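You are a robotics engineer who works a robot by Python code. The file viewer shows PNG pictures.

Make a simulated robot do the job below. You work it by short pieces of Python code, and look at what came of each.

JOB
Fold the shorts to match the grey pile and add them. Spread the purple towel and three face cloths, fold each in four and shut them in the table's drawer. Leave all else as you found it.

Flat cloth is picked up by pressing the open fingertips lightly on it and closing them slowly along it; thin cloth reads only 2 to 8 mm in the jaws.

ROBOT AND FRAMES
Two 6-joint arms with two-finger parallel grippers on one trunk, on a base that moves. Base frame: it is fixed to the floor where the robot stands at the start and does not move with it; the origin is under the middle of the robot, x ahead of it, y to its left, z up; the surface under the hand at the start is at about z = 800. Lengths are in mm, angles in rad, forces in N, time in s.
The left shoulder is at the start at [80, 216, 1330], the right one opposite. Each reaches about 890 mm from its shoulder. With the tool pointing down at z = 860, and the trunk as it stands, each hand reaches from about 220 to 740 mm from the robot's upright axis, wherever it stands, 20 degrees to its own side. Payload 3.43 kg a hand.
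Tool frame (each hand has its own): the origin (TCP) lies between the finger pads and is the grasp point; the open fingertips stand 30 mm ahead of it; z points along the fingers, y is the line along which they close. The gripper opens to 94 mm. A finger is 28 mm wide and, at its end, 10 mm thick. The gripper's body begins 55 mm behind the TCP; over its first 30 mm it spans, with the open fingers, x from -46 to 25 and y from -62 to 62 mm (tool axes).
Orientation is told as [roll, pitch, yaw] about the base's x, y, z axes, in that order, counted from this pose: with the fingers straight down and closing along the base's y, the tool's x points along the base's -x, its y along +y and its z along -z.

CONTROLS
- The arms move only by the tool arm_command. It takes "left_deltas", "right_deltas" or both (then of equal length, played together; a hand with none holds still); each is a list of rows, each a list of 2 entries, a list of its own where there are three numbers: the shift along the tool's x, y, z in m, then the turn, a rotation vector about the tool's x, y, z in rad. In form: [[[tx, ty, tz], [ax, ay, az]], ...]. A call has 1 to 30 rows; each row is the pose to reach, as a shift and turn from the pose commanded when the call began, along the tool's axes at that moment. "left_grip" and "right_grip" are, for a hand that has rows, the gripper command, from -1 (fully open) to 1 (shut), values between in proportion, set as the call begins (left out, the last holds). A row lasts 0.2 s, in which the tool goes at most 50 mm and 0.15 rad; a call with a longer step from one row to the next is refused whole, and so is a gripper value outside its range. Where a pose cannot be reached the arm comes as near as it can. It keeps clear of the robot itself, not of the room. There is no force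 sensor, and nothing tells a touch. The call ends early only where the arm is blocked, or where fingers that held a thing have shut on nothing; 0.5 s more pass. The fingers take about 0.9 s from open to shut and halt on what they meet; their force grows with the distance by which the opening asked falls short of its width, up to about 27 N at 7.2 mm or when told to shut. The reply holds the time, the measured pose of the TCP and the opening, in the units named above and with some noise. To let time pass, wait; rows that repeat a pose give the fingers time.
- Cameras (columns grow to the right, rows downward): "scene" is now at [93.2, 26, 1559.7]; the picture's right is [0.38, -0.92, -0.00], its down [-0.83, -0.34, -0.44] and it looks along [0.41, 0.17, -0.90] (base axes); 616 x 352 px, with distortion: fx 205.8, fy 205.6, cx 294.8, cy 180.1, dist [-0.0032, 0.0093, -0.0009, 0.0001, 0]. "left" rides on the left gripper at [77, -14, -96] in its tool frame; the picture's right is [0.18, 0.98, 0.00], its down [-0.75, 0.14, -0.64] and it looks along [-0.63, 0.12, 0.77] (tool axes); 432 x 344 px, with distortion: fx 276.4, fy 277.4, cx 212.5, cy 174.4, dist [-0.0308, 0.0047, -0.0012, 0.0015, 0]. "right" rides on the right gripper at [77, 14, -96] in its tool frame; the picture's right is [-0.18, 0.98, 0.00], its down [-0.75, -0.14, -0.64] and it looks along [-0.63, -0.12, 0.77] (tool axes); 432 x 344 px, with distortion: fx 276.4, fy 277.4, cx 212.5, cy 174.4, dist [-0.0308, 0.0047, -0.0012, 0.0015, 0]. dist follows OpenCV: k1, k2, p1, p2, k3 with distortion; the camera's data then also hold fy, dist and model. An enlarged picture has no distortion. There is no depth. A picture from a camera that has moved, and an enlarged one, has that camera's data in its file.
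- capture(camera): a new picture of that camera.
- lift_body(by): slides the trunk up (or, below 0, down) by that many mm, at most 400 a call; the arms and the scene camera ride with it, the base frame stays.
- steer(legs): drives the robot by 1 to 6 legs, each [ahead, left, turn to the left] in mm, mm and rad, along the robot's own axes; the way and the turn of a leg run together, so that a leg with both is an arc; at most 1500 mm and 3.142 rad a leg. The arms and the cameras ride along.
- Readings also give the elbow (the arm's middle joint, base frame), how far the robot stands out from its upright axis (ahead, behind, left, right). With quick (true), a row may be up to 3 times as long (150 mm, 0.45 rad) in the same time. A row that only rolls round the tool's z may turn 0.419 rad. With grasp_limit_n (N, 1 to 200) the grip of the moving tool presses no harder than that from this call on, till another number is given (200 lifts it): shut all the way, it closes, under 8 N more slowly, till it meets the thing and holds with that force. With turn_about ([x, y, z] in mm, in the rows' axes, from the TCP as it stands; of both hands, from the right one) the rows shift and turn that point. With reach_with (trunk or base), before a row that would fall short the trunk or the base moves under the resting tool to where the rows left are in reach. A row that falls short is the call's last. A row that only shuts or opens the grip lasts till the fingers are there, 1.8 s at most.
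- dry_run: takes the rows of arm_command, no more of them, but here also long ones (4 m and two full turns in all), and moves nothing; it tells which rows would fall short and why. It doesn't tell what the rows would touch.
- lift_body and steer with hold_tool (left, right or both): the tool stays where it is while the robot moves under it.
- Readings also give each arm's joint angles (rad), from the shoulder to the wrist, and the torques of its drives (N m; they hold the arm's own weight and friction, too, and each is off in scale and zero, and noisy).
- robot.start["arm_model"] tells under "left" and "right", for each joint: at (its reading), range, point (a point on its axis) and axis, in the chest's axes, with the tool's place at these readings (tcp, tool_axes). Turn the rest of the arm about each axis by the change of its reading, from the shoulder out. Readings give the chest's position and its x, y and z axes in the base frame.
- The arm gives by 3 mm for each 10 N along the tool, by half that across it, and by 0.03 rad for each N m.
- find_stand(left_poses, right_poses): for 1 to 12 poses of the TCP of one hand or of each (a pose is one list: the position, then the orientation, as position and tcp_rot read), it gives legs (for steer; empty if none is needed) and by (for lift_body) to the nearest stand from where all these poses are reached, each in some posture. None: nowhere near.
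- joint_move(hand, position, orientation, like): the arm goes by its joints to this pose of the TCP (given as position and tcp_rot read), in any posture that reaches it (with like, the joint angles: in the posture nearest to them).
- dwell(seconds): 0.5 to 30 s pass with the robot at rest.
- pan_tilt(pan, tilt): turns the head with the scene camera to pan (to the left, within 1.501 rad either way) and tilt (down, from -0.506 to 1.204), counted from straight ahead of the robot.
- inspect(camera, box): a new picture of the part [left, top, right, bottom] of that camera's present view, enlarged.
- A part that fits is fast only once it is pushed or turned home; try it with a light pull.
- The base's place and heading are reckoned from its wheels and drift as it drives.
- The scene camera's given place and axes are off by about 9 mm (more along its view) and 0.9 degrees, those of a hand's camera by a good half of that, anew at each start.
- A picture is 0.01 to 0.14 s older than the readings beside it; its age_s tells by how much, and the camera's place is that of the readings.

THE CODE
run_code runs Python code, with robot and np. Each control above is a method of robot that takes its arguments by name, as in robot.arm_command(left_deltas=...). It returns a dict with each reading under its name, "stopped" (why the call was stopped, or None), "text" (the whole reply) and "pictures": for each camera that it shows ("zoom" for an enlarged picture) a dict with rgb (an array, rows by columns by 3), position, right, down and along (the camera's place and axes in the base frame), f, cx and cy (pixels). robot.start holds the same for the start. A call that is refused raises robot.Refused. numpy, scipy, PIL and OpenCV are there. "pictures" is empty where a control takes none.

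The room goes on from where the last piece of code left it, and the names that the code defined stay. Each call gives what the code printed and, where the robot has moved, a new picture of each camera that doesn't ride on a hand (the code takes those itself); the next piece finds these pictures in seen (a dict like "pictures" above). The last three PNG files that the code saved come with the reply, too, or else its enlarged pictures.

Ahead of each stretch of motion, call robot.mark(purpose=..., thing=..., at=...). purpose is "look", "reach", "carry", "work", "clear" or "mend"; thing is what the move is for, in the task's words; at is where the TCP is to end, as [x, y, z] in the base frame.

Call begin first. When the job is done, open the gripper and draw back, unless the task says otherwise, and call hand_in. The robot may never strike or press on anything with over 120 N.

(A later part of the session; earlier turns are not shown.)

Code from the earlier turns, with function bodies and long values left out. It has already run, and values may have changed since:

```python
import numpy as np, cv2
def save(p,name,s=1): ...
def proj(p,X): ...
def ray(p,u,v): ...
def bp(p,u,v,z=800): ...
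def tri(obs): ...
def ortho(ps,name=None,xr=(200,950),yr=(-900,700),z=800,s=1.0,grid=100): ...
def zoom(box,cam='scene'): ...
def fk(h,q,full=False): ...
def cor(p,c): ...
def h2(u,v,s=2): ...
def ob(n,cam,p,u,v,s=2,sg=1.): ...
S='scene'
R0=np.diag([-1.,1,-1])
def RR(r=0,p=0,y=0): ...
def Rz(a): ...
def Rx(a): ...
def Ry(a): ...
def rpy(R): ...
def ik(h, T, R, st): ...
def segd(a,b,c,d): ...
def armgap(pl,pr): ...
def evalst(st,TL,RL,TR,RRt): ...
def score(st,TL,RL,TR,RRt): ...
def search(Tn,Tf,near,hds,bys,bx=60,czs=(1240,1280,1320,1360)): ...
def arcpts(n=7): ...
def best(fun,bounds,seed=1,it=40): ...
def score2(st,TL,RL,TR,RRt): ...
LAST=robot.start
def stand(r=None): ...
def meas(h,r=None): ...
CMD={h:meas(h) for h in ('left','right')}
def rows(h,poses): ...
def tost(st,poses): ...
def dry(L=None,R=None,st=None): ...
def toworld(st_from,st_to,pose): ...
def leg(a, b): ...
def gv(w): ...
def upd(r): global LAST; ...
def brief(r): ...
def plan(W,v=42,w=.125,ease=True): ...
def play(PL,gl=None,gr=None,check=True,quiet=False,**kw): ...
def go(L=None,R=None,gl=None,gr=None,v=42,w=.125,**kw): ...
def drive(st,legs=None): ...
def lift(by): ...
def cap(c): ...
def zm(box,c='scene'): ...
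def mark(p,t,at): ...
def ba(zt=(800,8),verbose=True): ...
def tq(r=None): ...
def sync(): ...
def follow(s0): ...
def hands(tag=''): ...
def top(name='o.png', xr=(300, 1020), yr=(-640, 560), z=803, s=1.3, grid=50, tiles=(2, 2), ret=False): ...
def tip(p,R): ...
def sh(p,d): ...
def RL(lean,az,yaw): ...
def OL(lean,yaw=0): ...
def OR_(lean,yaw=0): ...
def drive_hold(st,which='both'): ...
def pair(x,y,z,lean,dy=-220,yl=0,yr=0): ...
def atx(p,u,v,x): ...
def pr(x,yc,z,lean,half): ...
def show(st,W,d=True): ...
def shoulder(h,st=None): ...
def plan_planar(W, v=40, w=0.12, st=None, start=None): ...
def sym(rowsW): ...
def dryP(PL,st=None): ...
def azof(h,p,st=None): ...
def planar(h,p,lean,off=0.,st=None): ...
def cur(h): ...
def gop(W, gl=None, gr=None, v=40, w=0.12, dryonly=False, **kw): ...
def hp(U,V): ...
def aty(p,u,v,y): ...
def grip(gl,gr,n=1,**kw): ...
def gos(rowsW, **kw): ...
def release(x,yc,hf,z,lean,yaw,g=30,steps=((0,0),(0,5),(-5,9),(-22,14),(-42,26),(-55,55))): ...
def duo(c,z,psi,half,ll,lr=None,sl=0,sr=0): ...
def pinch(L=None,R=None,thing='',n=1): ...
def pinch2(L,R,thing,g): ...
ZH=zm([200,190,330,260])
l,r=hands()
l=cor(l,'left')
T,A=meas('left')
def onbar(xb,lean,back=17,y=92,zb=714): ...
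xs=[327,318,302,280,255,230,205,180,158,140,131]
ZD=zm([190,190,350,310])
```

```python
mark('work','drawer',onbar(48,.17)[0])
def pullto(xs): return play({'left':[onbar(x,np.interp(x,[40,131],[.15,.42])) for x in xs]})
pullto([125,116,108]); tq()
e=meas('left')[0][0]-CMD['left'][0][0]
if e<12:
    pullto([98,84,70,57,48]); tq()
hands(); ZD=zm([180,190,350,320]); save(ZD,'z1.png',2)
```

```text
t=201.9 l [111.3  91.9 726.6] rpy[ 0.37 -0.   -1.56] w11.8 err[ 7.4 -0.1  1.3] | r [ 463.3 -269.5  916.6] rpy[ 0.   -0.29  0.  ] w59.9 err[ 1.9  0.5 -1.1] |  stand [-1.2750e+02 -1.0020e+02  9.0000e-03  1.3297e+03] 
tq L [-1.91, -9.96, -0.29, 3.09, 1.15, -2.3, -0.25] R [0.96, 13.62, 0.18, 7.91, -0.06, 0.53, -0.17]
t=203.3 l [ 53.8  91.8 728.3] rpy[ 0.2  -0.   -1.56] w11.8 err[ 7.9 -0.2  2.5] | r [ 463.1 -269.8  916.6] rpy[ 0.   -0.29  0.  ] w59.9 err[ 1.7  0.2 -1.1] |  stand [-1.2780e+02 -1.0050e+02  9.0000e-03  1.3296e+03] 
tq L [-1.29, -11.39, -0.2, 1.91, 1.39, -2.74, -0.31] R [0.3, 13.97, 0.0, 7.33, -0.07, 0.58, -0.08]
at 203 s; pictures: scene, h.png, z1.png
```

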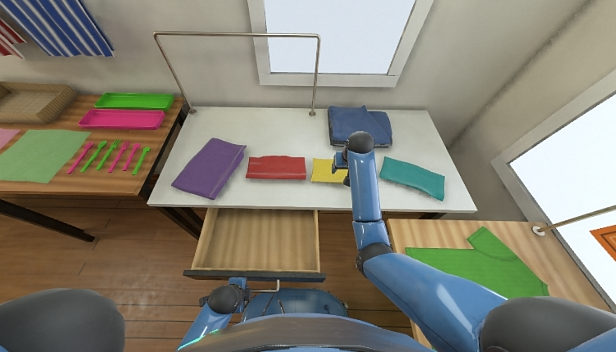

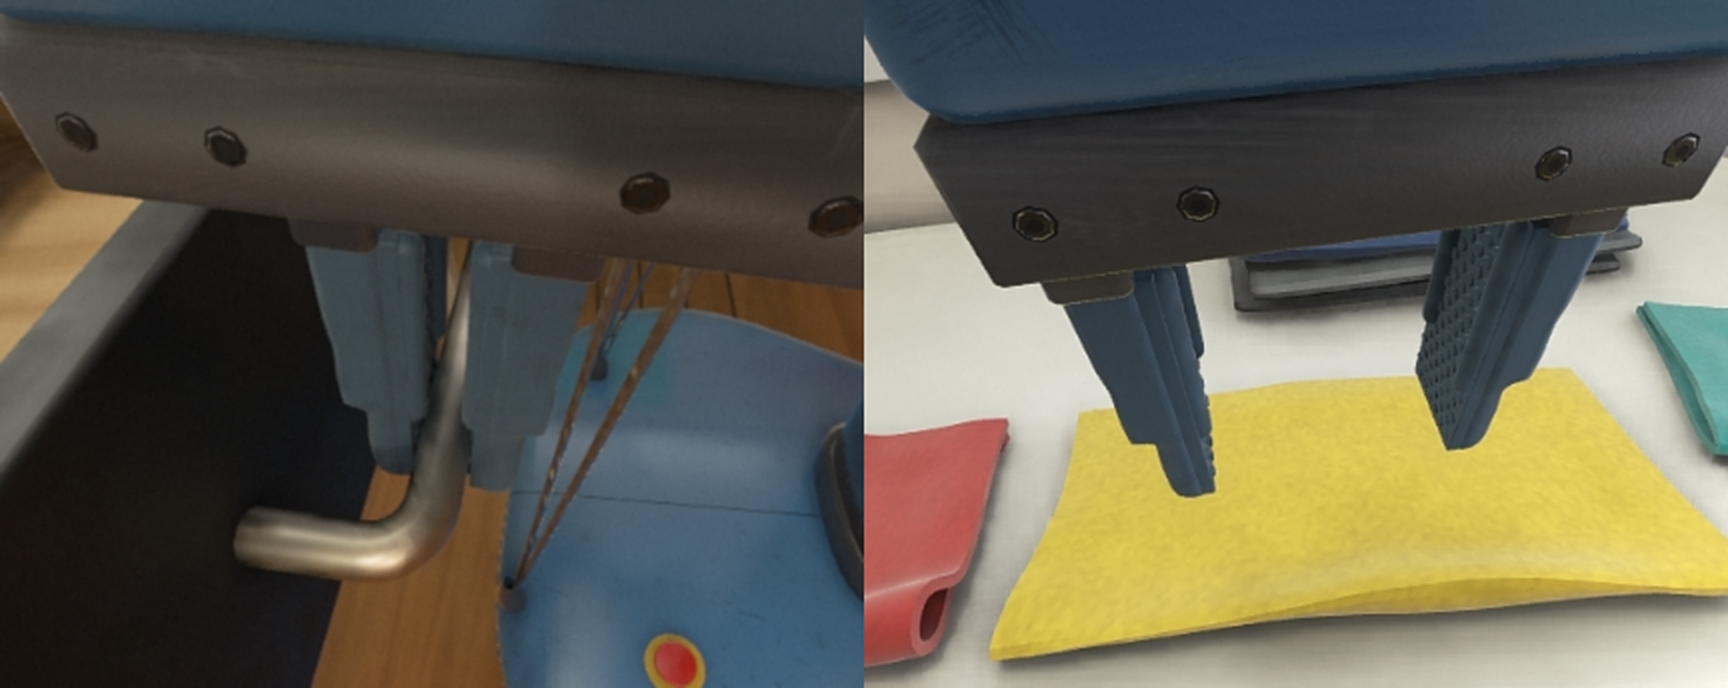

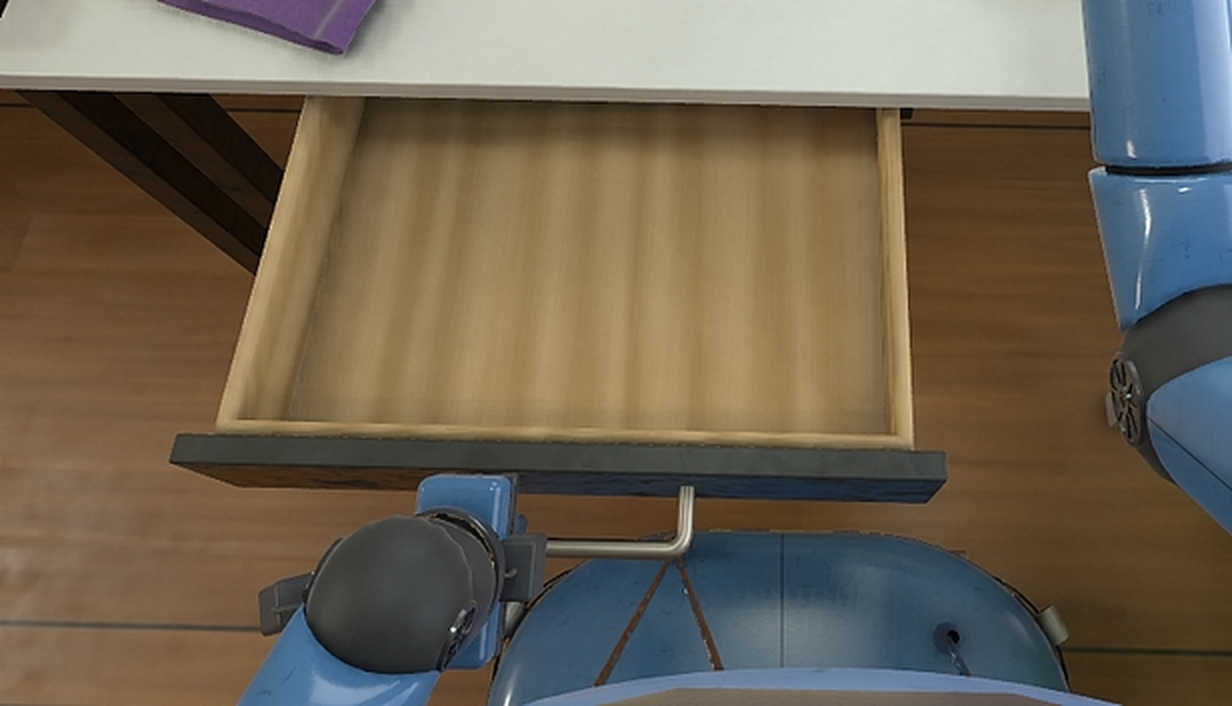

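```python
print(ZD['position'])
for z in (750,760,770,775): print('panel',z,bp(ZD,*h2(171,461),z).round(),bp(ZD,*h2(946,479),z).round(),'| rim inner',bp(ZD,*h2(241,419),z).round(),bp(ZD,*h2(895,436),z).round())
for z in (660,670,680,690): print('floor',z,bp(ZD,*h2(290,415),z).round(),bp(ZD,*h2(358,130),z).round(),bp(ZD,*h2(884,425),z).round(),bp(ZD,*h2(878,130),z).round())
print('handle leg R',bp(ZD,*h2(686,520),715).round(1),'bar',bp(ZD,*h2(600,548),715).round(1))
```

```text
[ -10.73094088  -95.02105299 1555.65231546]
panel 750 [ 97. 308. 750.] [ 100. -204.  750.] | rim inner [124. 270. 750.] [ 125. -172.  750.]
panel 760 [ 96. 303. 760.] [  98. -203.  760.] | rim inner [123. 265. 760.] [ 124. -171.  760.]
panel 770 [ 95. 298. 770.] [  97. -202.  770.] | rim inner [121. 261. 770.] [ 122. -170.  770.]
panel 775 [ 94. 296. 775.] [  96. -201.  775.] | rim inner [120. 258. 775.] [ 121. -169.  775.]
floor 660 [143. 274. 660.] [375. 277. 660.] [ 148. -172.  660.] [ 386. -173.  660.]
floor 670 [142. 270. 670.] [370. 273. 670.] [ 146. -171.  670.] [ 382. -173.  670.]
floor 680 [140. 266. 680.] [366. 268. 680.] [ 144. -171.  680.] [ 378. -172.  680.]
floor 690 [138. 262. 690.] [362. 264. 690.] [ 143. -170.  690.] [ 373. -171.  690.]
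handle leg R [ 74.9 -32.5 715. ] bar [ 56.8  23.5 715. ]
at 203 s; pictures: none, as the robot has not moved
```

```python
Lh=CMD['left']
mark('clear','drawer',Lh[0]+[5,0,70])
play({'left':[sh(Lh,d) for d in [(4,0,1),(7,0,2),(6,0,8),(2,0,30),(0,0,60)]]},gl=30)
sync()
Y=([528,-290,834.5],RR(0,0,-.107))
mark('reach','yellow face cloth',Y[0])
go([tip([120,95,835],RR(0,-.3,-1.1)),tip([330,60,870],RR(0,-.25,-.4)),tip([535,8,850],RR(0,-.12,0))],[tip([495,-280,875],RR(0,-.18,-.05)),tip([520,-288,850],RR(0,-.05,-.1)),sh(Y,(0,0,25))],gl=64,gr=64)
l,r=hands(); top(xr=(350,750),yr=(-500,200),z=808,s=1.8,tiles=(1,2))
_=ortho(cor(r,'right'),'r.png',xr=(430,650),yr=(-450,-130),z=808,s=3,grid=20)
```

```text
t=204.8 l [ 46.2  92.3 786.2] rpy[ 0.18  0.   -1.57] w29.8 err[0.3 0.3 0.4] | r [ 462.  -270.2  917.4] rpy[-0.  -0.3  0. ] w59.9 err[ 0.6 -0.2 -0.3] |  stand [-1.2940e+02 -1.0100e+02  9.0000e-03  1.3296e+03] 
Traceback (most recent call last):
  File "code92", line 8, in <module>
    go([tip([120,95,835],RR(0,-.3,-1.1)),tip([330,60,870],RR(0,-.25,-.4)),tip([535,8,850],RR(0,-.12,0))],[tip([495,-280,875],RR(0,-.18,-.05)),tip([520,-288,850],RR(0,-.05,-.1)),sh(Y,(0,0,25))],gl=64,gr=64)
    ~~^^^^^^^^^^^^^^^^^^^^^^^^^^^^^^^^^^^^^^^^^^^^^^^^^^^^^^^^^^^^^^^^^^^^^^^^^^^^^^^^^^^^^^^^^^^^^^^^^^^^^^^^^^^^^^^^^^^^^^^^^^^^^^^^^^^^^^^^^^^^^^^^^^^^^^^^^^^^^^^^^^^^^^^^^^^^^^^^^^^^^^^^^^^^^^^^^^^^^^^
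  File "code14", line 53, in go
    return play(plan(W,v,w),gl,gr,**kw)
  File "code14", line 34, in play
    if 'every row is in reach' not in txt: raise RuntimeError(txt)
                                           ^^^^^^^^^^^^^^^^^^^^^^^
RuntimeError: left hand would fall short: row 5 (row 5: the arm would meet the robot's body; short by 6.0 mm and 0.035 rad; another posture of the arm reaches the last pose; with reach_with the robot looks for a place from which the rows are in reach)
at 205 s; pictures: scene
```

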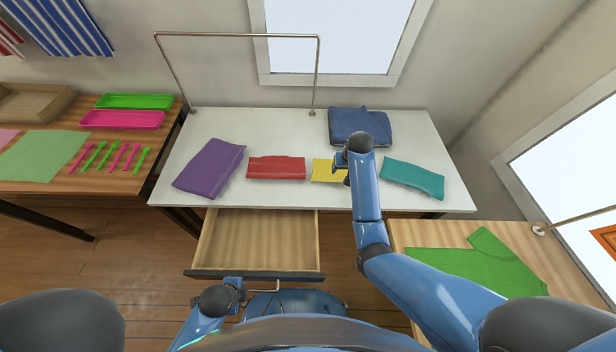

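```python
mark('reach','yellow face cloth',Y[0])
go([tip([72,100,797],RR(0,-.22,0)@R0@RR(0,0,-1.5)),tip([190,105,835],Ry(-.27)@RR(0,0,-1.1)),tip([350,65,868],Ry(-.25)@RR(0,0,-.5)),tip([535,8,850],RR(0,-.12,0))],[tip([478,-273,885],RR(0,-.26,-.02)),tip([497,-280,874],RR(0,-.18,-.05)),tip([520,-288,850],RR(0,-.05,-.1)),sh(Y,(0,0,25))],gl=64,gr=64)
l,r=hands(); top(xr=(350,750),yr=(-500,200),z=808,s=1.8,tiles=(1,2))
_=ortho(cor(r,'right'),'r.png',xr=(430,650),yr=(-450,-130),z=808,s=3,grid=20)
```

```text
t=208.2 l [532.1   8.4 877.6] rpy[ 0.   -0.12 -0.  ] w63.8 err[ 0.6  0.4 -1.2] | r [ 528.2 -290.3  859.7] rpy[ 0.   -0.   -0.11] w63.8 err[ 0.2 -0.3  0.2] |  stand [-1.2910e+02 -1.0110e+02  9.0000e-03  1.3296e+03]
at 208 s; pictures: scene, h.png, o.png, r.png
```

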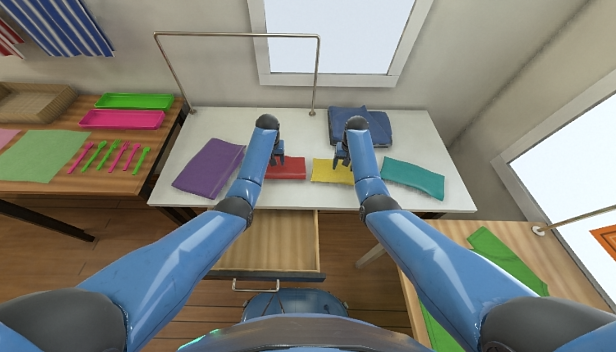

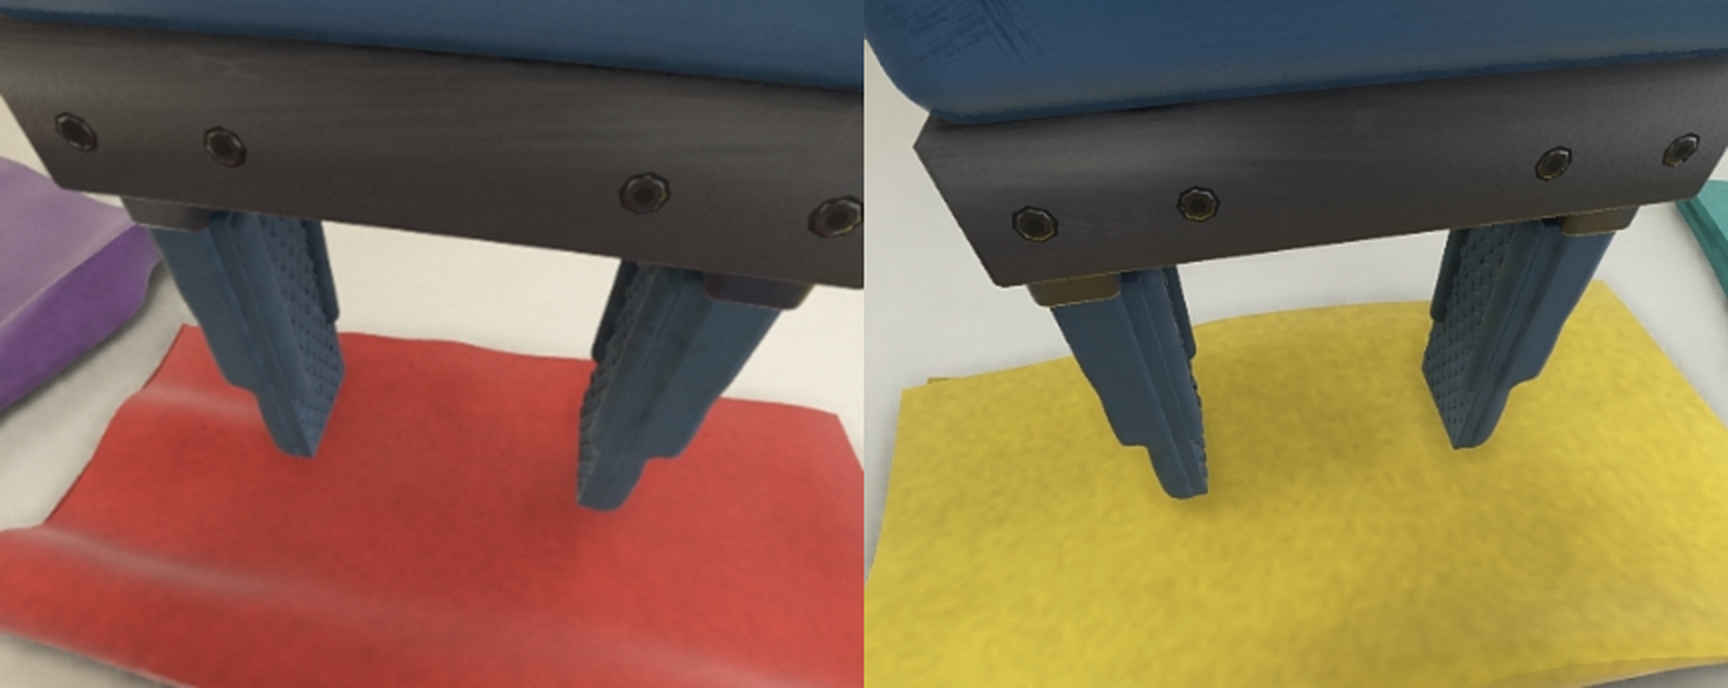

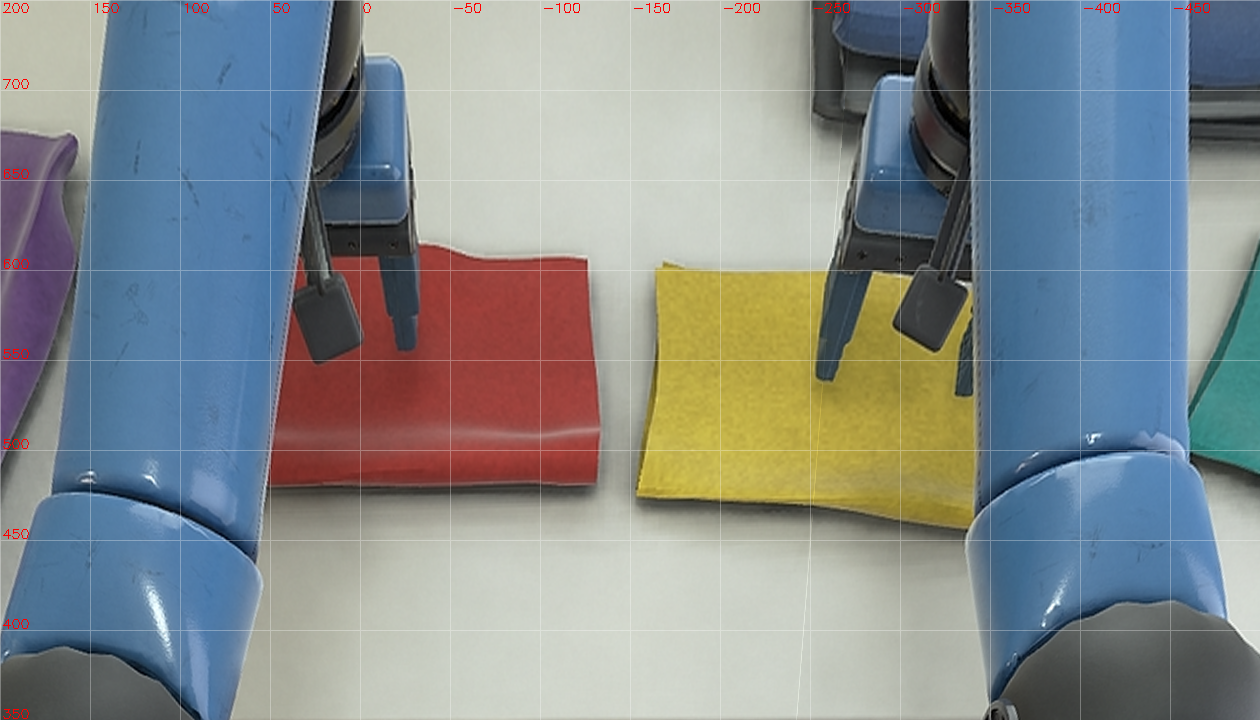

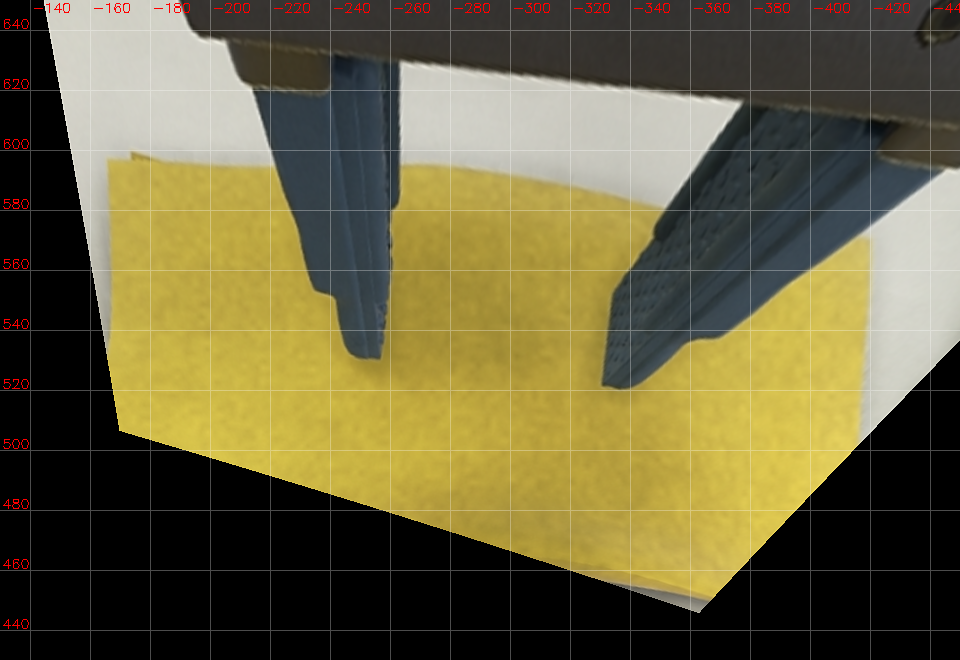

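```python
print(stand(), meas('left'), meas('right'))
p=cap(S); save(p,'s.png',2)
hands('a')
```

```text
(-129.1, -101.1, np.float64(0.009099748822146573), 1329.6) (array([532.1,   8.4, 877.6]), array([[-0.99316132,  0.00176653,  0.11673678],
       [ 0.00198633,  0.99999647,  0.00176653],
       [-0.11673325,  0.00198633, -0.99316132]])) (array([ 528.2, -290.3,  859.7]), array([[-0.99361782,  0.11275022,  0.00331913],
       [ 0.11275916,  0.99361883,  0.00264259],
       [-0.003     ,  0.00299998, -0.999991  ]]))
at 208 s; pictures: s.png, ha.png
```

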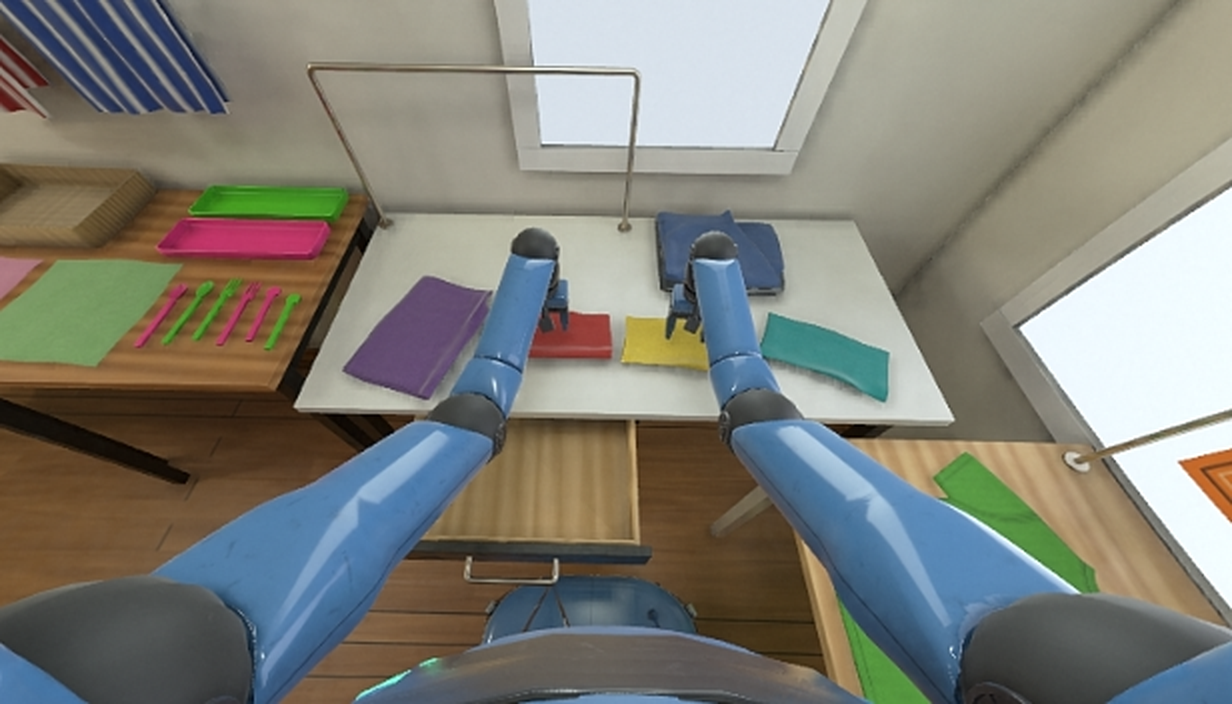

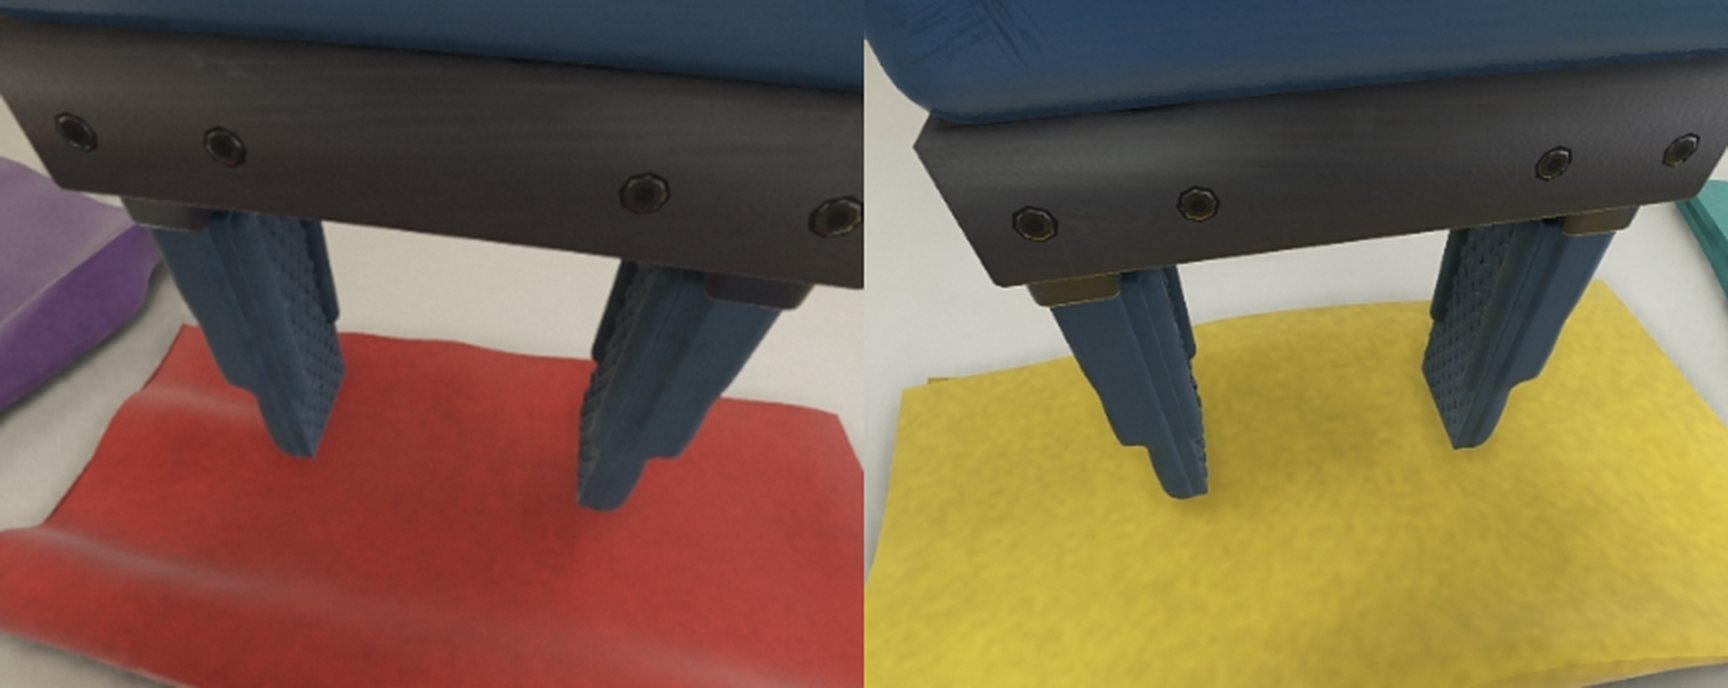

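```python
Y=(np.array([528,-290,834.5]),RR(0,0,-.107))
mark('reach','yellow face cloth',Y[0])
go(None,[Y],gr=62,v=25)
print(meas('right')[0], tq())
r=grip(None,0,n=1,grasp_limit_n=7)
hands('a'); 
z=zm([300,130,400,200]); save(z,'z.png',1)
```

```text
t=209.1 l [531.6   8.6 877.6] rpy[ 0.   -0.12 -0.  ] w63.8 err[ 0.1  0.6 -1.2] | r [ 528.7 -290.2  837.2] rpy[ 0.   -0.01 -0.11] w60.9 err[ 0.7 -0.2  2.7] |  stand [-1.2980e+02 -1.0080e+02  9.0000e-03  1.3297e+03] 
tq L [-0.19, 19.0, -0.24, 7.49, 0.01, -0.06, 0.0] R [-0.21, 15.69, 0.76, 6.47, -0.12, 0.53, -0.03]
[ 528.7 -290.2  837.2] None
t=213.1 l [531.4   8.7 877.8] rpy[-0.   -0.12 -0.  ] w63.8 err[-0.1  0.7 -1. ] | r [ 529.7 -289.2  838.2] rpy[ 0.   -0.   -0.11] w20.6 err[1.7 0.8 3.7] |  stand [-1.3010e+02 -1.0060e+02  9.0000e-03  1.3297e+03]
at 213 s; pictures: scene, ha.png, z.png
```

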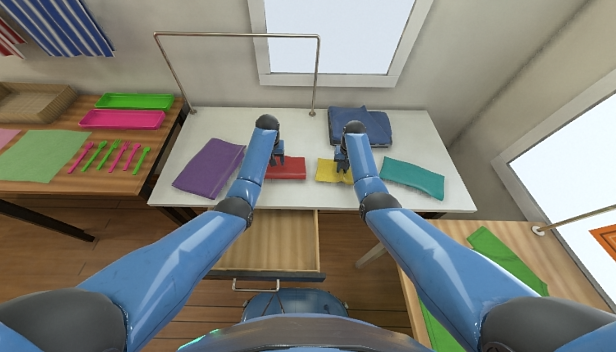

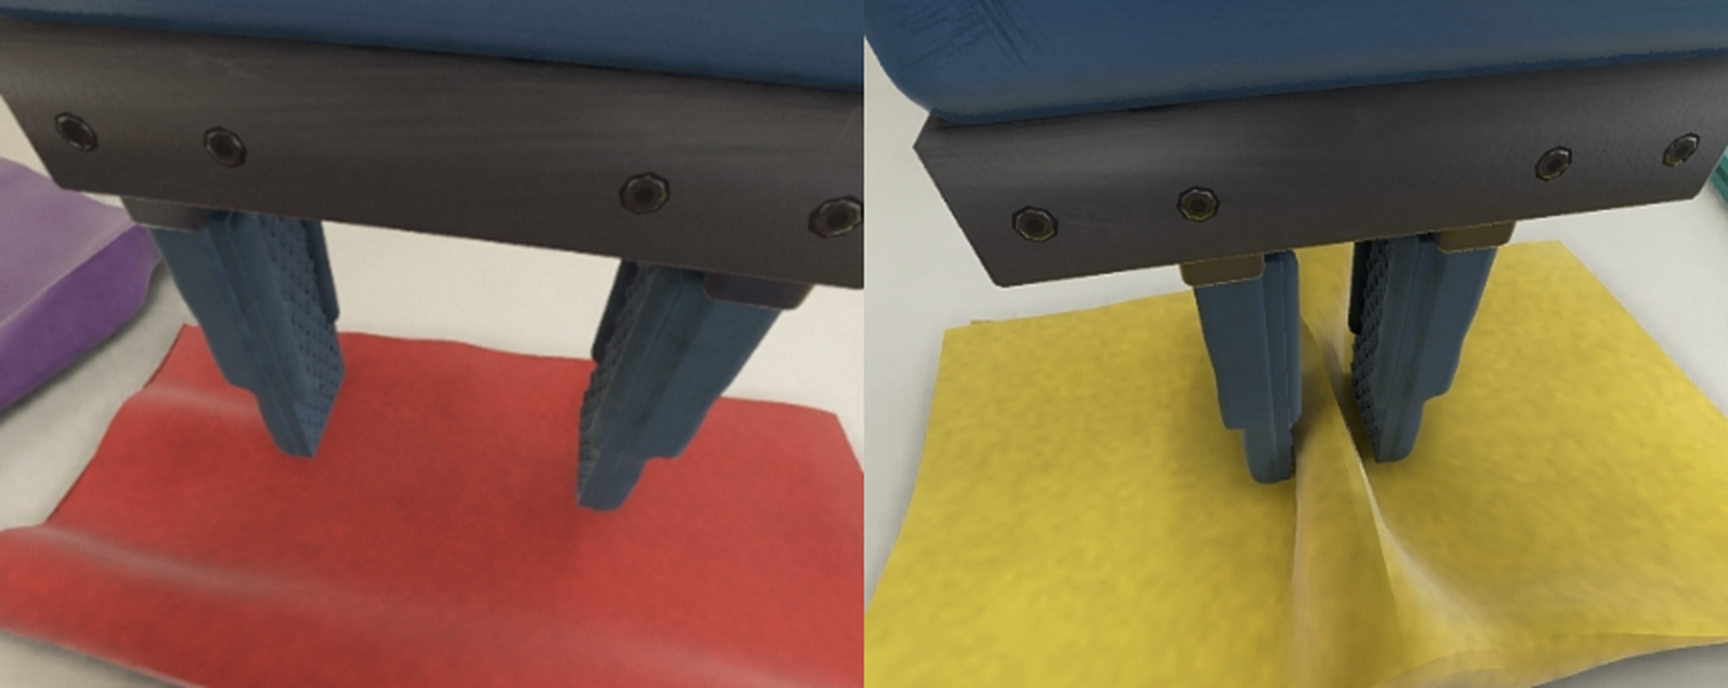

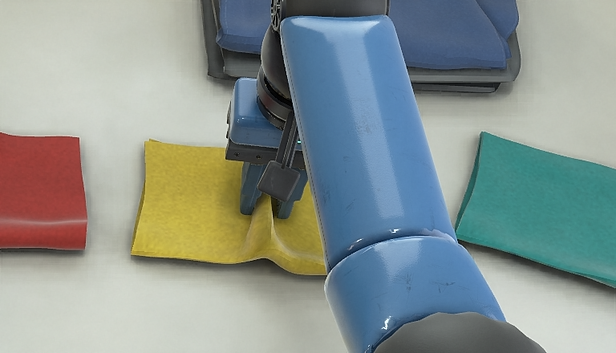

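```python
r=grip(None,0,n=1,grasp_limit_n=200)
mark('work','yellow face cloth',[520,-285,975])
go(None,[sh(Y,[0,0,40]),sh(Y,[-8,5,140])],gr=0,v=30)
hands('a'); 
z=zm([300,130,400,200]); save(z,'z.png',1)
```

```text
t=214.1 l [531.2   8.9 877.9] rpy[-0.   -0.12 -0.  ] w63.8 err[-0.3  0.9 -0.9] | r [ 529.7 -289.3  839.6] rpy[ 0.   -0.   -0.11] w9.9 err[1.7 0.7 5.1] |  stand [-1.3040e+02 -1.0040e+02  9.0000e-03  1.3297e+03] 
t=215.7 l [532.2   8.5 877.3] rpy[ 0.   -0.12 -0.  ] w63.8 err[ 0.7  0.5 -1.5] | r [ 520.1 -284.7  974.2] rpy[ 0.    0.   -0.11] w9.7 err[ 0.1  0.3 -0.3] |  stand [-1.2890e+02 -1.0090e+02  9.0000e-03  1.3296e+03]
at 217 s; pictures: scene, ha.png, z.png
```

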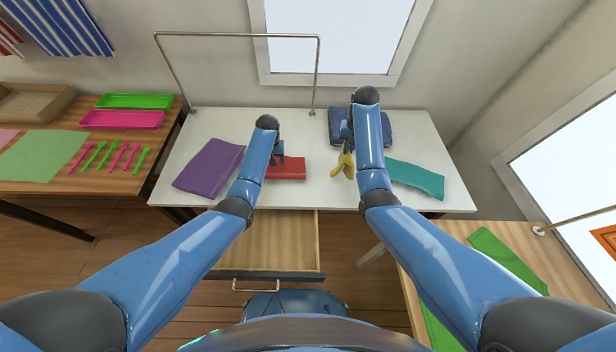

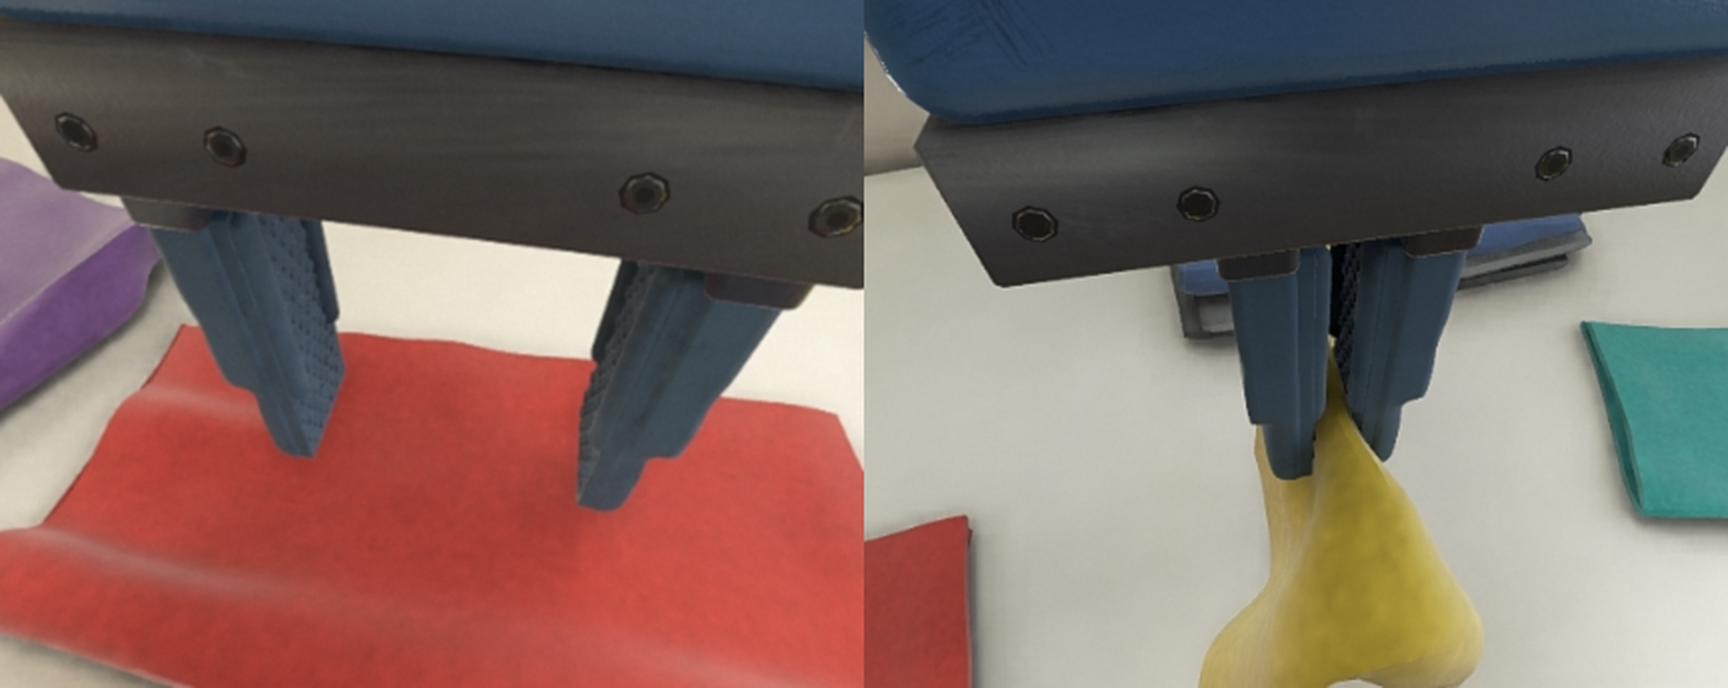

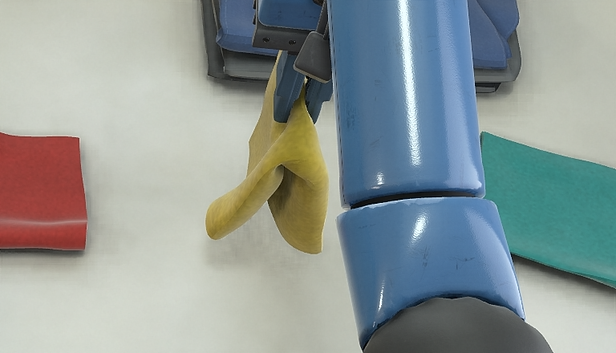

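```python
def SD(lean,yaw=0,fw=0): # lean>0: body toward +y, tips trail to -y
    return Rz(yaw)@Rx(-lean)@Ry(-fw)@RR(0,0,0)
print(SD(.5)[:,2])
for fw in (0,.15):
  for le in (.5,.35):
    W=[tip([400,-265,945],SD(0,0,fw)),tip([250,-245,900],SD(.1,0,fw)),tip([238,-190,835],SD(.25,0,fw)),tip([238,-110,765],SD(le*.9,0,fw)),tip([238,-30,700],SD(le,0,fw))]
    print(fw,le,dry(None,W)[:420])
z=zm([325,135,375,190]); save(z,'z.png',1.5)
z2=zm([200,195,340,300]); save(z2,'z2.png',1.5)
```

```text
[ 0.         -0.47942554 -0.87758256]
0 0.5 right hand would fall short: row 1, 2, 3, 4 (row 1: joint 5 at its end (1 is at the shoulder); short by 119.0 mm and 0.105 rad; another posture of the arm reaches the last pose; with reach_with the robot looks for a place from which the rows are in reach)
0 0.35 right hand would fall short: row 1, 2, 3, 4 (row 1: joint 5 at its end (1 is at the shoulder); short by 119.0 mm and 0.105 rad; another posture of the arm reaches the last pose; with reach_with the robot looks for a place from which the rows are in reach)
0.15 0.5 right hand would fall short: row 1, 2, 3, 4, 5 (row 1: joint 5 at its end (1 is at the shoulder); short by 122.0 mm and 0.175 rad; no clear posture reaches the last pose from here; it does with the base 0.0 mm ahead and 100.0 to the left; it does with the tool turned by [0.192, 0.175, -0.07] rad about the base axes; with reach_with the robot looks for a place from which the rows are in reach)
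0.15 0.35 right hand would fall short: row 1, 2, 3, 4 (row 1: joint 5 at its end (1 is at the shoulder); short by 122.0 mm and 0.175 rad; another posture of the arm reaches the last pose; with reach_with the robot looks for a place from which the rows are in reach)
Traceback (most recent call last):
  File "code97", line 8, in <module>
    z=zm([325,135,375,190]); save(z,'z.png',1.5)
                             ~~~~^^^^^^^^^^^^^^^
  File "code1", line 9, in save
    if s!=1: im=im.resize((im.width*s,im.height*s),Image.LANCZOS)
                ~~~~~~~~~^^^^^^^^^^^^^^^^^^^^^^^^^^^^^^^^^^^^^^^^
TypeError: 'float' object cannot be interpreted as an integer
at 218 s; pictures: scene, 510_zoom.png
```

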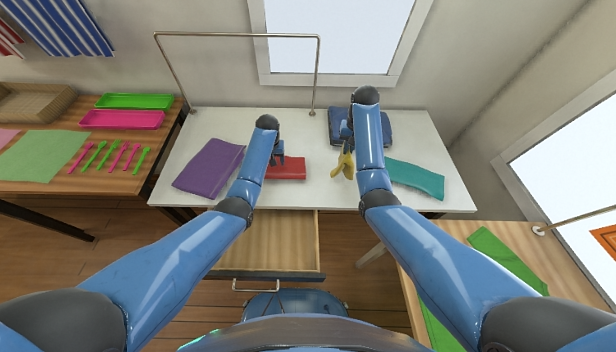

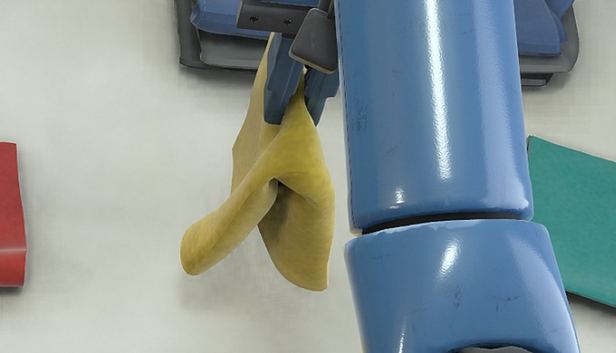

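```python
np.set_printoptions(suppress=True,linewidth=160)
def qq(h,W,st=None):
    st=st or stand()
    for p in W:
        s=ik(h,p[0],p[1],st)
        print('  ',(p[0]+29*p[1][:,2]).round(), (s[0][0].round(2), round(s[0][1],2), s[0][2][1].round(), s[0][2][2].round()) if s else None)
print([k for k in LAST.keys()])
qq('right',[CMD['right']])
for fw,le,yw in ((0,.5,0),(.1,.45,0),(0,-.4,0)):
    print(fw,le)
    W=[tip([400,-265,925],SD(0,0,.2)),tip([280,-245,860],SD(le*.2,yw,.2)),tip([238,-190,825],SD(le*.5,yw,fw)),tip([238,-110,765],SD(le*.9,yw,fw)),tip([238,-30,700],SD(le,yw,fw))]
    qq('right',W)
    qq('left',W)
```

```text
['stopped', 'text', 'clock', 'left_position', 'left_tcp_rot', 'left_gripper_width', 'left_joint angles', 'left_joint torques', 'left_elbow', 'right_position', 'right_tcp_rot', 'right_gripper_width', 'right_joint angles', 'right_joint torques', 'right_elbow', "right joints allow a turn about the tool's z of", 'trunk travel left (down, up)', 'robot x, y, heading', 'stands out', 'chest position', 'chest axes', 'head pan, tilt', 'pictures']
   [ 520. -285.  946.] (array([-0.05,  0.71,  0.  ,  1.29, -0.  , -2.01,  0.16]), np.float64(0.0), array([ 217., -301., 1079.]), array([ 520., -285., 1180.]))
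0 0.5
   [ 400. -265.  925.] (array([-0.12,  0.26,  0.  ,  1.97, -0.03, -2.03,  0.11]), np.float64(-0.02), array([  82., -299.,  989.]), array([ 354., -265., 1154.]))
   [ 280. -245.  860.] (array([-0.31, -0.1 ,  0.  ,  2.18, -0.17, -1.92,  0.24]), np.float64(0.09), array([ -47., -316.,  965.]), array([ 234., -222., 1088.]))
   [ 238. -190.  825.] (array([-0.56, -0.02,  0.  ,  1.97, -0.24, -2.08,  0.47]), np.float64(-0.07), array([ -21., -299.,  967.]), array([ 238., -132., 1052.]))
   [ 238. -110.  765.] (array([-0.81,  0.18,  0.  ,  1.5 , -0.33, -1.99,  0.73]), np.float64(0.01), array([  21., -243.,  979.]), array([238.,  -8., 976.]))
   [238. -30. 700.] (array([-0.94,  0.45,  0.  ,  0.87, -0.29, -1.73,  0.96]), np.float64(0.27), array([  64., -161., 1019.]), array([238.,  82., 905.]))
   [ 400. -265.  925.] (array([-0.76,  0.65,  0.  ,  1.32, -0.14, -1.83,  0.71]), np.float64(0.18), array([ 130.,  -55., 1064.]), array([ 354., -265., 1154.]))
   [ 280. -245.  860.] (array([-0.88,  0.28,  0.  ,  1.71, -0.09, -1.79,  0.85]), np.float64(0.22), array([ 37.,  11., 992.]), array([ 234., -222., 1088.]))
   [ 238. -190.  825.] (array([-0.72,  0.09,  0.  ,  1.84,  0.19, -1.77,  0.76]), np.float64(0.24), array([  3.,  69., 972.]), array([ 238., -132., 1052.]))
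   [ 238. -110.  765.] (array([-0.41, -0.12,  0.  ,  1.83,  0.41, -1.53,  0.43]), np.float64(0.47), array([-56., 117., 965.]), array([238.,  -8., 976.]))
   [238. -30. 700.] (array([-0.12, -0.16,  0.  ,  1.66,  0.5 , -1.45,  0.06]), np.float64(0.56), array([-74., 118., 966.]), array([238.,  82., 905.]))
0.1 0.45
   [ 400. -265.  925.] (array([-0.12,  0.26,  0.  ,  1.97, -0.03, -2.03,  0.11]), np.float64(-0.02), array([  82., -299.,  989.]), array([ 354., -265., 1154.]))
   [ 280. -245.  860.] (array([-0.31, -0.1 ,  0.  ,  2.18, -0.15, -1.91,  0.24]), np.float64(0.09), array([ -47., -316.,  965.]), array([ 234., -224., 1088.]))
   [ 238. -190.  825.] (array([-0.59, -0.08,  0.  ,  2.04, -0.27, -1.99,  0.48]), np.float64(0.02), array([ -40., -311.,  966.]), array([ 215., -138., 1052.]))
   [ 238. -110.  765.] (array([-0.84,  0.11,  0.  ,  1.59, -0.36, -1.93,  0.74]), np.float64(0.08), array([   3., -258.,  974.]), array([215., -18., 979.]))
   [238. -30. 700.] (array([-0.97,  0.36,  0.  ,  1.03, -0.33, -1.71,  0.96]), np.float64(0.3), array([  43., -182., 1003.]), array([215.,  71., 910.]))
   [ 400. -265.  925.] (array([-0.76,  0.65,  0.  ,  1.32, -0.14, -1.83,  0.71]), np.float64(0.18), array([ 130.,  -55., 1064.]), array([ 354., -265., 1154.]))
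   [ 280. -245.  860.] (array([-0.88,  0.29,  0.  ,  1.7 , -0.1 , -1.79,  0.85]), np.float64(0.21), array([ 38.,   9., 993.]), array([ 234., -224., 1088.]))
   [ 238. -190.  825.] (array([-0.77,  0.06,  0.  ,  1.89,  0.09, -1.72,  0.8 ]), np.float64(0.29), array([ -9.,  75., 970.]), array([ 215., -138., 1052.]))
   [ 238. -110.  765.] (array([-0.47, -0.16,  0.  ,  1.89,  0.31, -1.45,  0.49]), np.float64(0.56), array([-71., 125., 966.]), array([215., -18., 979.]))
   [238. -30. 700.] (array([-0.17, -0.23,  0.  ,  1.73,  0.44, -1.34,  0.12]), np.float64(0.67), array([-95., 123., 968.]), array([215.,  71., 910.]))
0 -0.4
   [ 400. -265.  925.] (array([-0.12,  0.26,  0.  ,  1.97, -0.03, -2.03,  0.11]), np.float64(-0.02), array([  82., -299.,  989.]), array([ 354., -265., 1154.]))
   [ 280. -245.  860.] (array([-0.18, -0.13,  0.  ,  2.21,  0.04, -1.87,  0.21]), np.float64(0.14), array([ -57., -318.,  966.]), array([ 234., -263., 1089.]))
   [ 238. -190.  825.] (array([-0.26, -0.13,  0.  ,  2.1 ,  0.2 , -1.91,  0.34]), np.float64(0.1), array([ -58., -319.,  966.]), array([ 238., -236., 1054.]))
   [ 238. -110.  765.] (array([-0.4 , -0.12,  0.  ,  1.87,  0.33, -1.59,  0.44]), np.float64(0.41), array([ -55., -319.,  966.]), array([ 238., -192.,  984.]))
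   [238. -30. 700.] (array([-0.59, -0.02,  0.  ,  1.55,  0.34, -1.31,  0.55]), np.float64(0.7), array([ -23., -299.,  967.]), array([ 238., -121.,  916.]))
   [ 400. -265.  925.] (array([-0.76,  0.65,  0.  ,  1.32, -0.14, -1.83,  0.71]), np.float64(0.18), array([ 130.,  -55., 1064.]), array([ 354., -265., 1154.]))
   [ 280. -245.  860.] (array([-0.94,  0.37,  0.  ,  1.58, -0.22, -1.89,  0.84]), np.float64(0.12), array([  48.,  -17., 1005.]), array([ 234., -263., 1089.]))
   [ 238. -190.  825.] (array([-0.89,  0.3 ,  0.  ,  1.58, -0.14, -2.03,  0.83]), np.float64(-0.02), array([ 39.,   6., 994.]), array([ 238., -236., 1054.]))
   [ 238. -110.  765.] (array([-0.83,  0.18,  0.  ,  1.51, -0.26, -1.95,  0.75]), np.float64(0.05), array([ 19.,  41., 980.]), array([ 238., -192.,  984.]))
   [238. -30. 700.] (array([-0.69,  0.06,  0.  ,  1.46, -0.31, -1.77,  0.66]), np.float64(0.24), array([ -6.,  78., 970.]), array([ 238., -121.,  916.]))
at 218 s; pictures: none, as the robot has not moved
```

```python
W=[tip([420,-275,935],SD(0,0,.25)),tip([275,-255,885],SD(.05,0,.32)),tip([240,-205,830],SD(.2,0,.2)),tip([238,-125,772],SD(.38,0,.1)),tip([238,-60,722],SD(.45,0,.03))]
qq('right',W)
mark('carry','yellow face cloth',W[-1][0])
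go(None,W,gr=0,v=36)
hands('a'); z2=zm([200,195,340,300]); save(z2,'z2.png',2)
```

```text
[ 420. -275.  935.] (array([-0.09,  0.29,  0.  ,  1.95, -0.03, -1.99,  0.09]), np.float64(0.01), array([  92., -302.,  993.]), array([ 362., -275., 1162.]))
   [ 275. -255.  885.] (array([-0.27, -0.18,  0.  ,  2.32, -0.14, -1.84,  0.22]), np.float64(0.16), array([ -75., -324.,  967.]), array([ 201., -244., 1107.]))
   [ 240. -205.  830.] (array([-0.57, -0.16,  0.  ,  2.13, -0.29, -1.89,  0.45]), np.float64(0.11), array([ -64., -327.,  966.]), array([ 194., -159., 1055.]))
   [ 238. -125.  772.] (array([-0.8 ,  0.07,  0.  ,  1.67, -0.36, -1.93,  0.7 ]), np.float64(0.07), array([  -5., -271.,  971.]), array([215., -39., 988.]))
   [238. -60. 722.] (array([-0.9 ,  0.29,  0.  ,  1.21, -0.31, -1.83,  0.87]), np.float64(0.18), array([  38., -206.,  993.]), array([231.,  42., 933.]))
Traceback (most recent call last):
  File "code100", line 4, in <module>
    go(None,W,gr=0,v=36)
    ~~^^^^^^^^^^^^^^^^^^
  File "code14", line 53, in go
    return play(plan(W,v,w),gl,gr,**kw)
  File "code14", line 34, in play
    if 'every row is in reach' not in txt: raise RuntimeError(txt)
                                           ^^^^^^^^^^^^^^^^^^^^^^^
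RuntimeError: right hand would fall short: row 1, 2, 3 (row 1: joint 5 at its end (1 is at the shoulder); short by 10.0 mm and 0.017 rad; another posture of the arm reaches the last pose; with reach_with the robot looks for a place from which the rows are in reach)
at 218 s; pictures: scene
```

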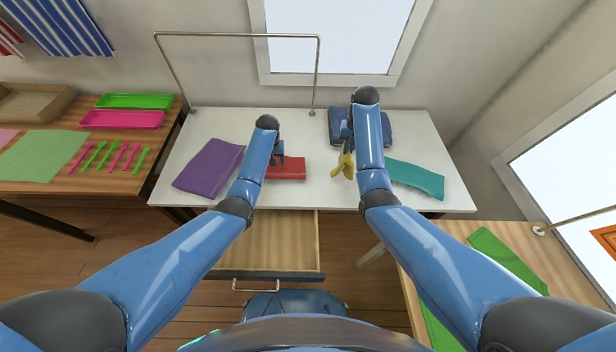

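```python
W=[tip([495,-283,942],SD(0,-.09,.14)),tip([420,-275,930],SD(0,-.04,.3)),tip([275,-255,885],SD(.05,0,.32)),tip([240,-205,830],SD(.2,0,.2)),tip([238,-125,772],SD(.38,0,.1)),tip([238,-60,722],SD(.45,0,.03))]
go(None,W,gr=0,v=38)
hands('a'); z2=zm([200,195,340,300]); save(z2,'z2.png',2)
```

```text
t=221.9 l [532.    8.6 877.3] rpy[ 0.   -0.12 -0.  ] w63.8 err[ 0.5  0.6 -1.5] | r [238.3 -46.5 747.6] rpy[-0.44 -0.03  0.01] w9.5 err[ 1.2  0.9 -0.5] |  stand [-129.2   -100.8      0.009 1329.7  ]
at 222 s; pictures: scene, ha.png, z2.png
```

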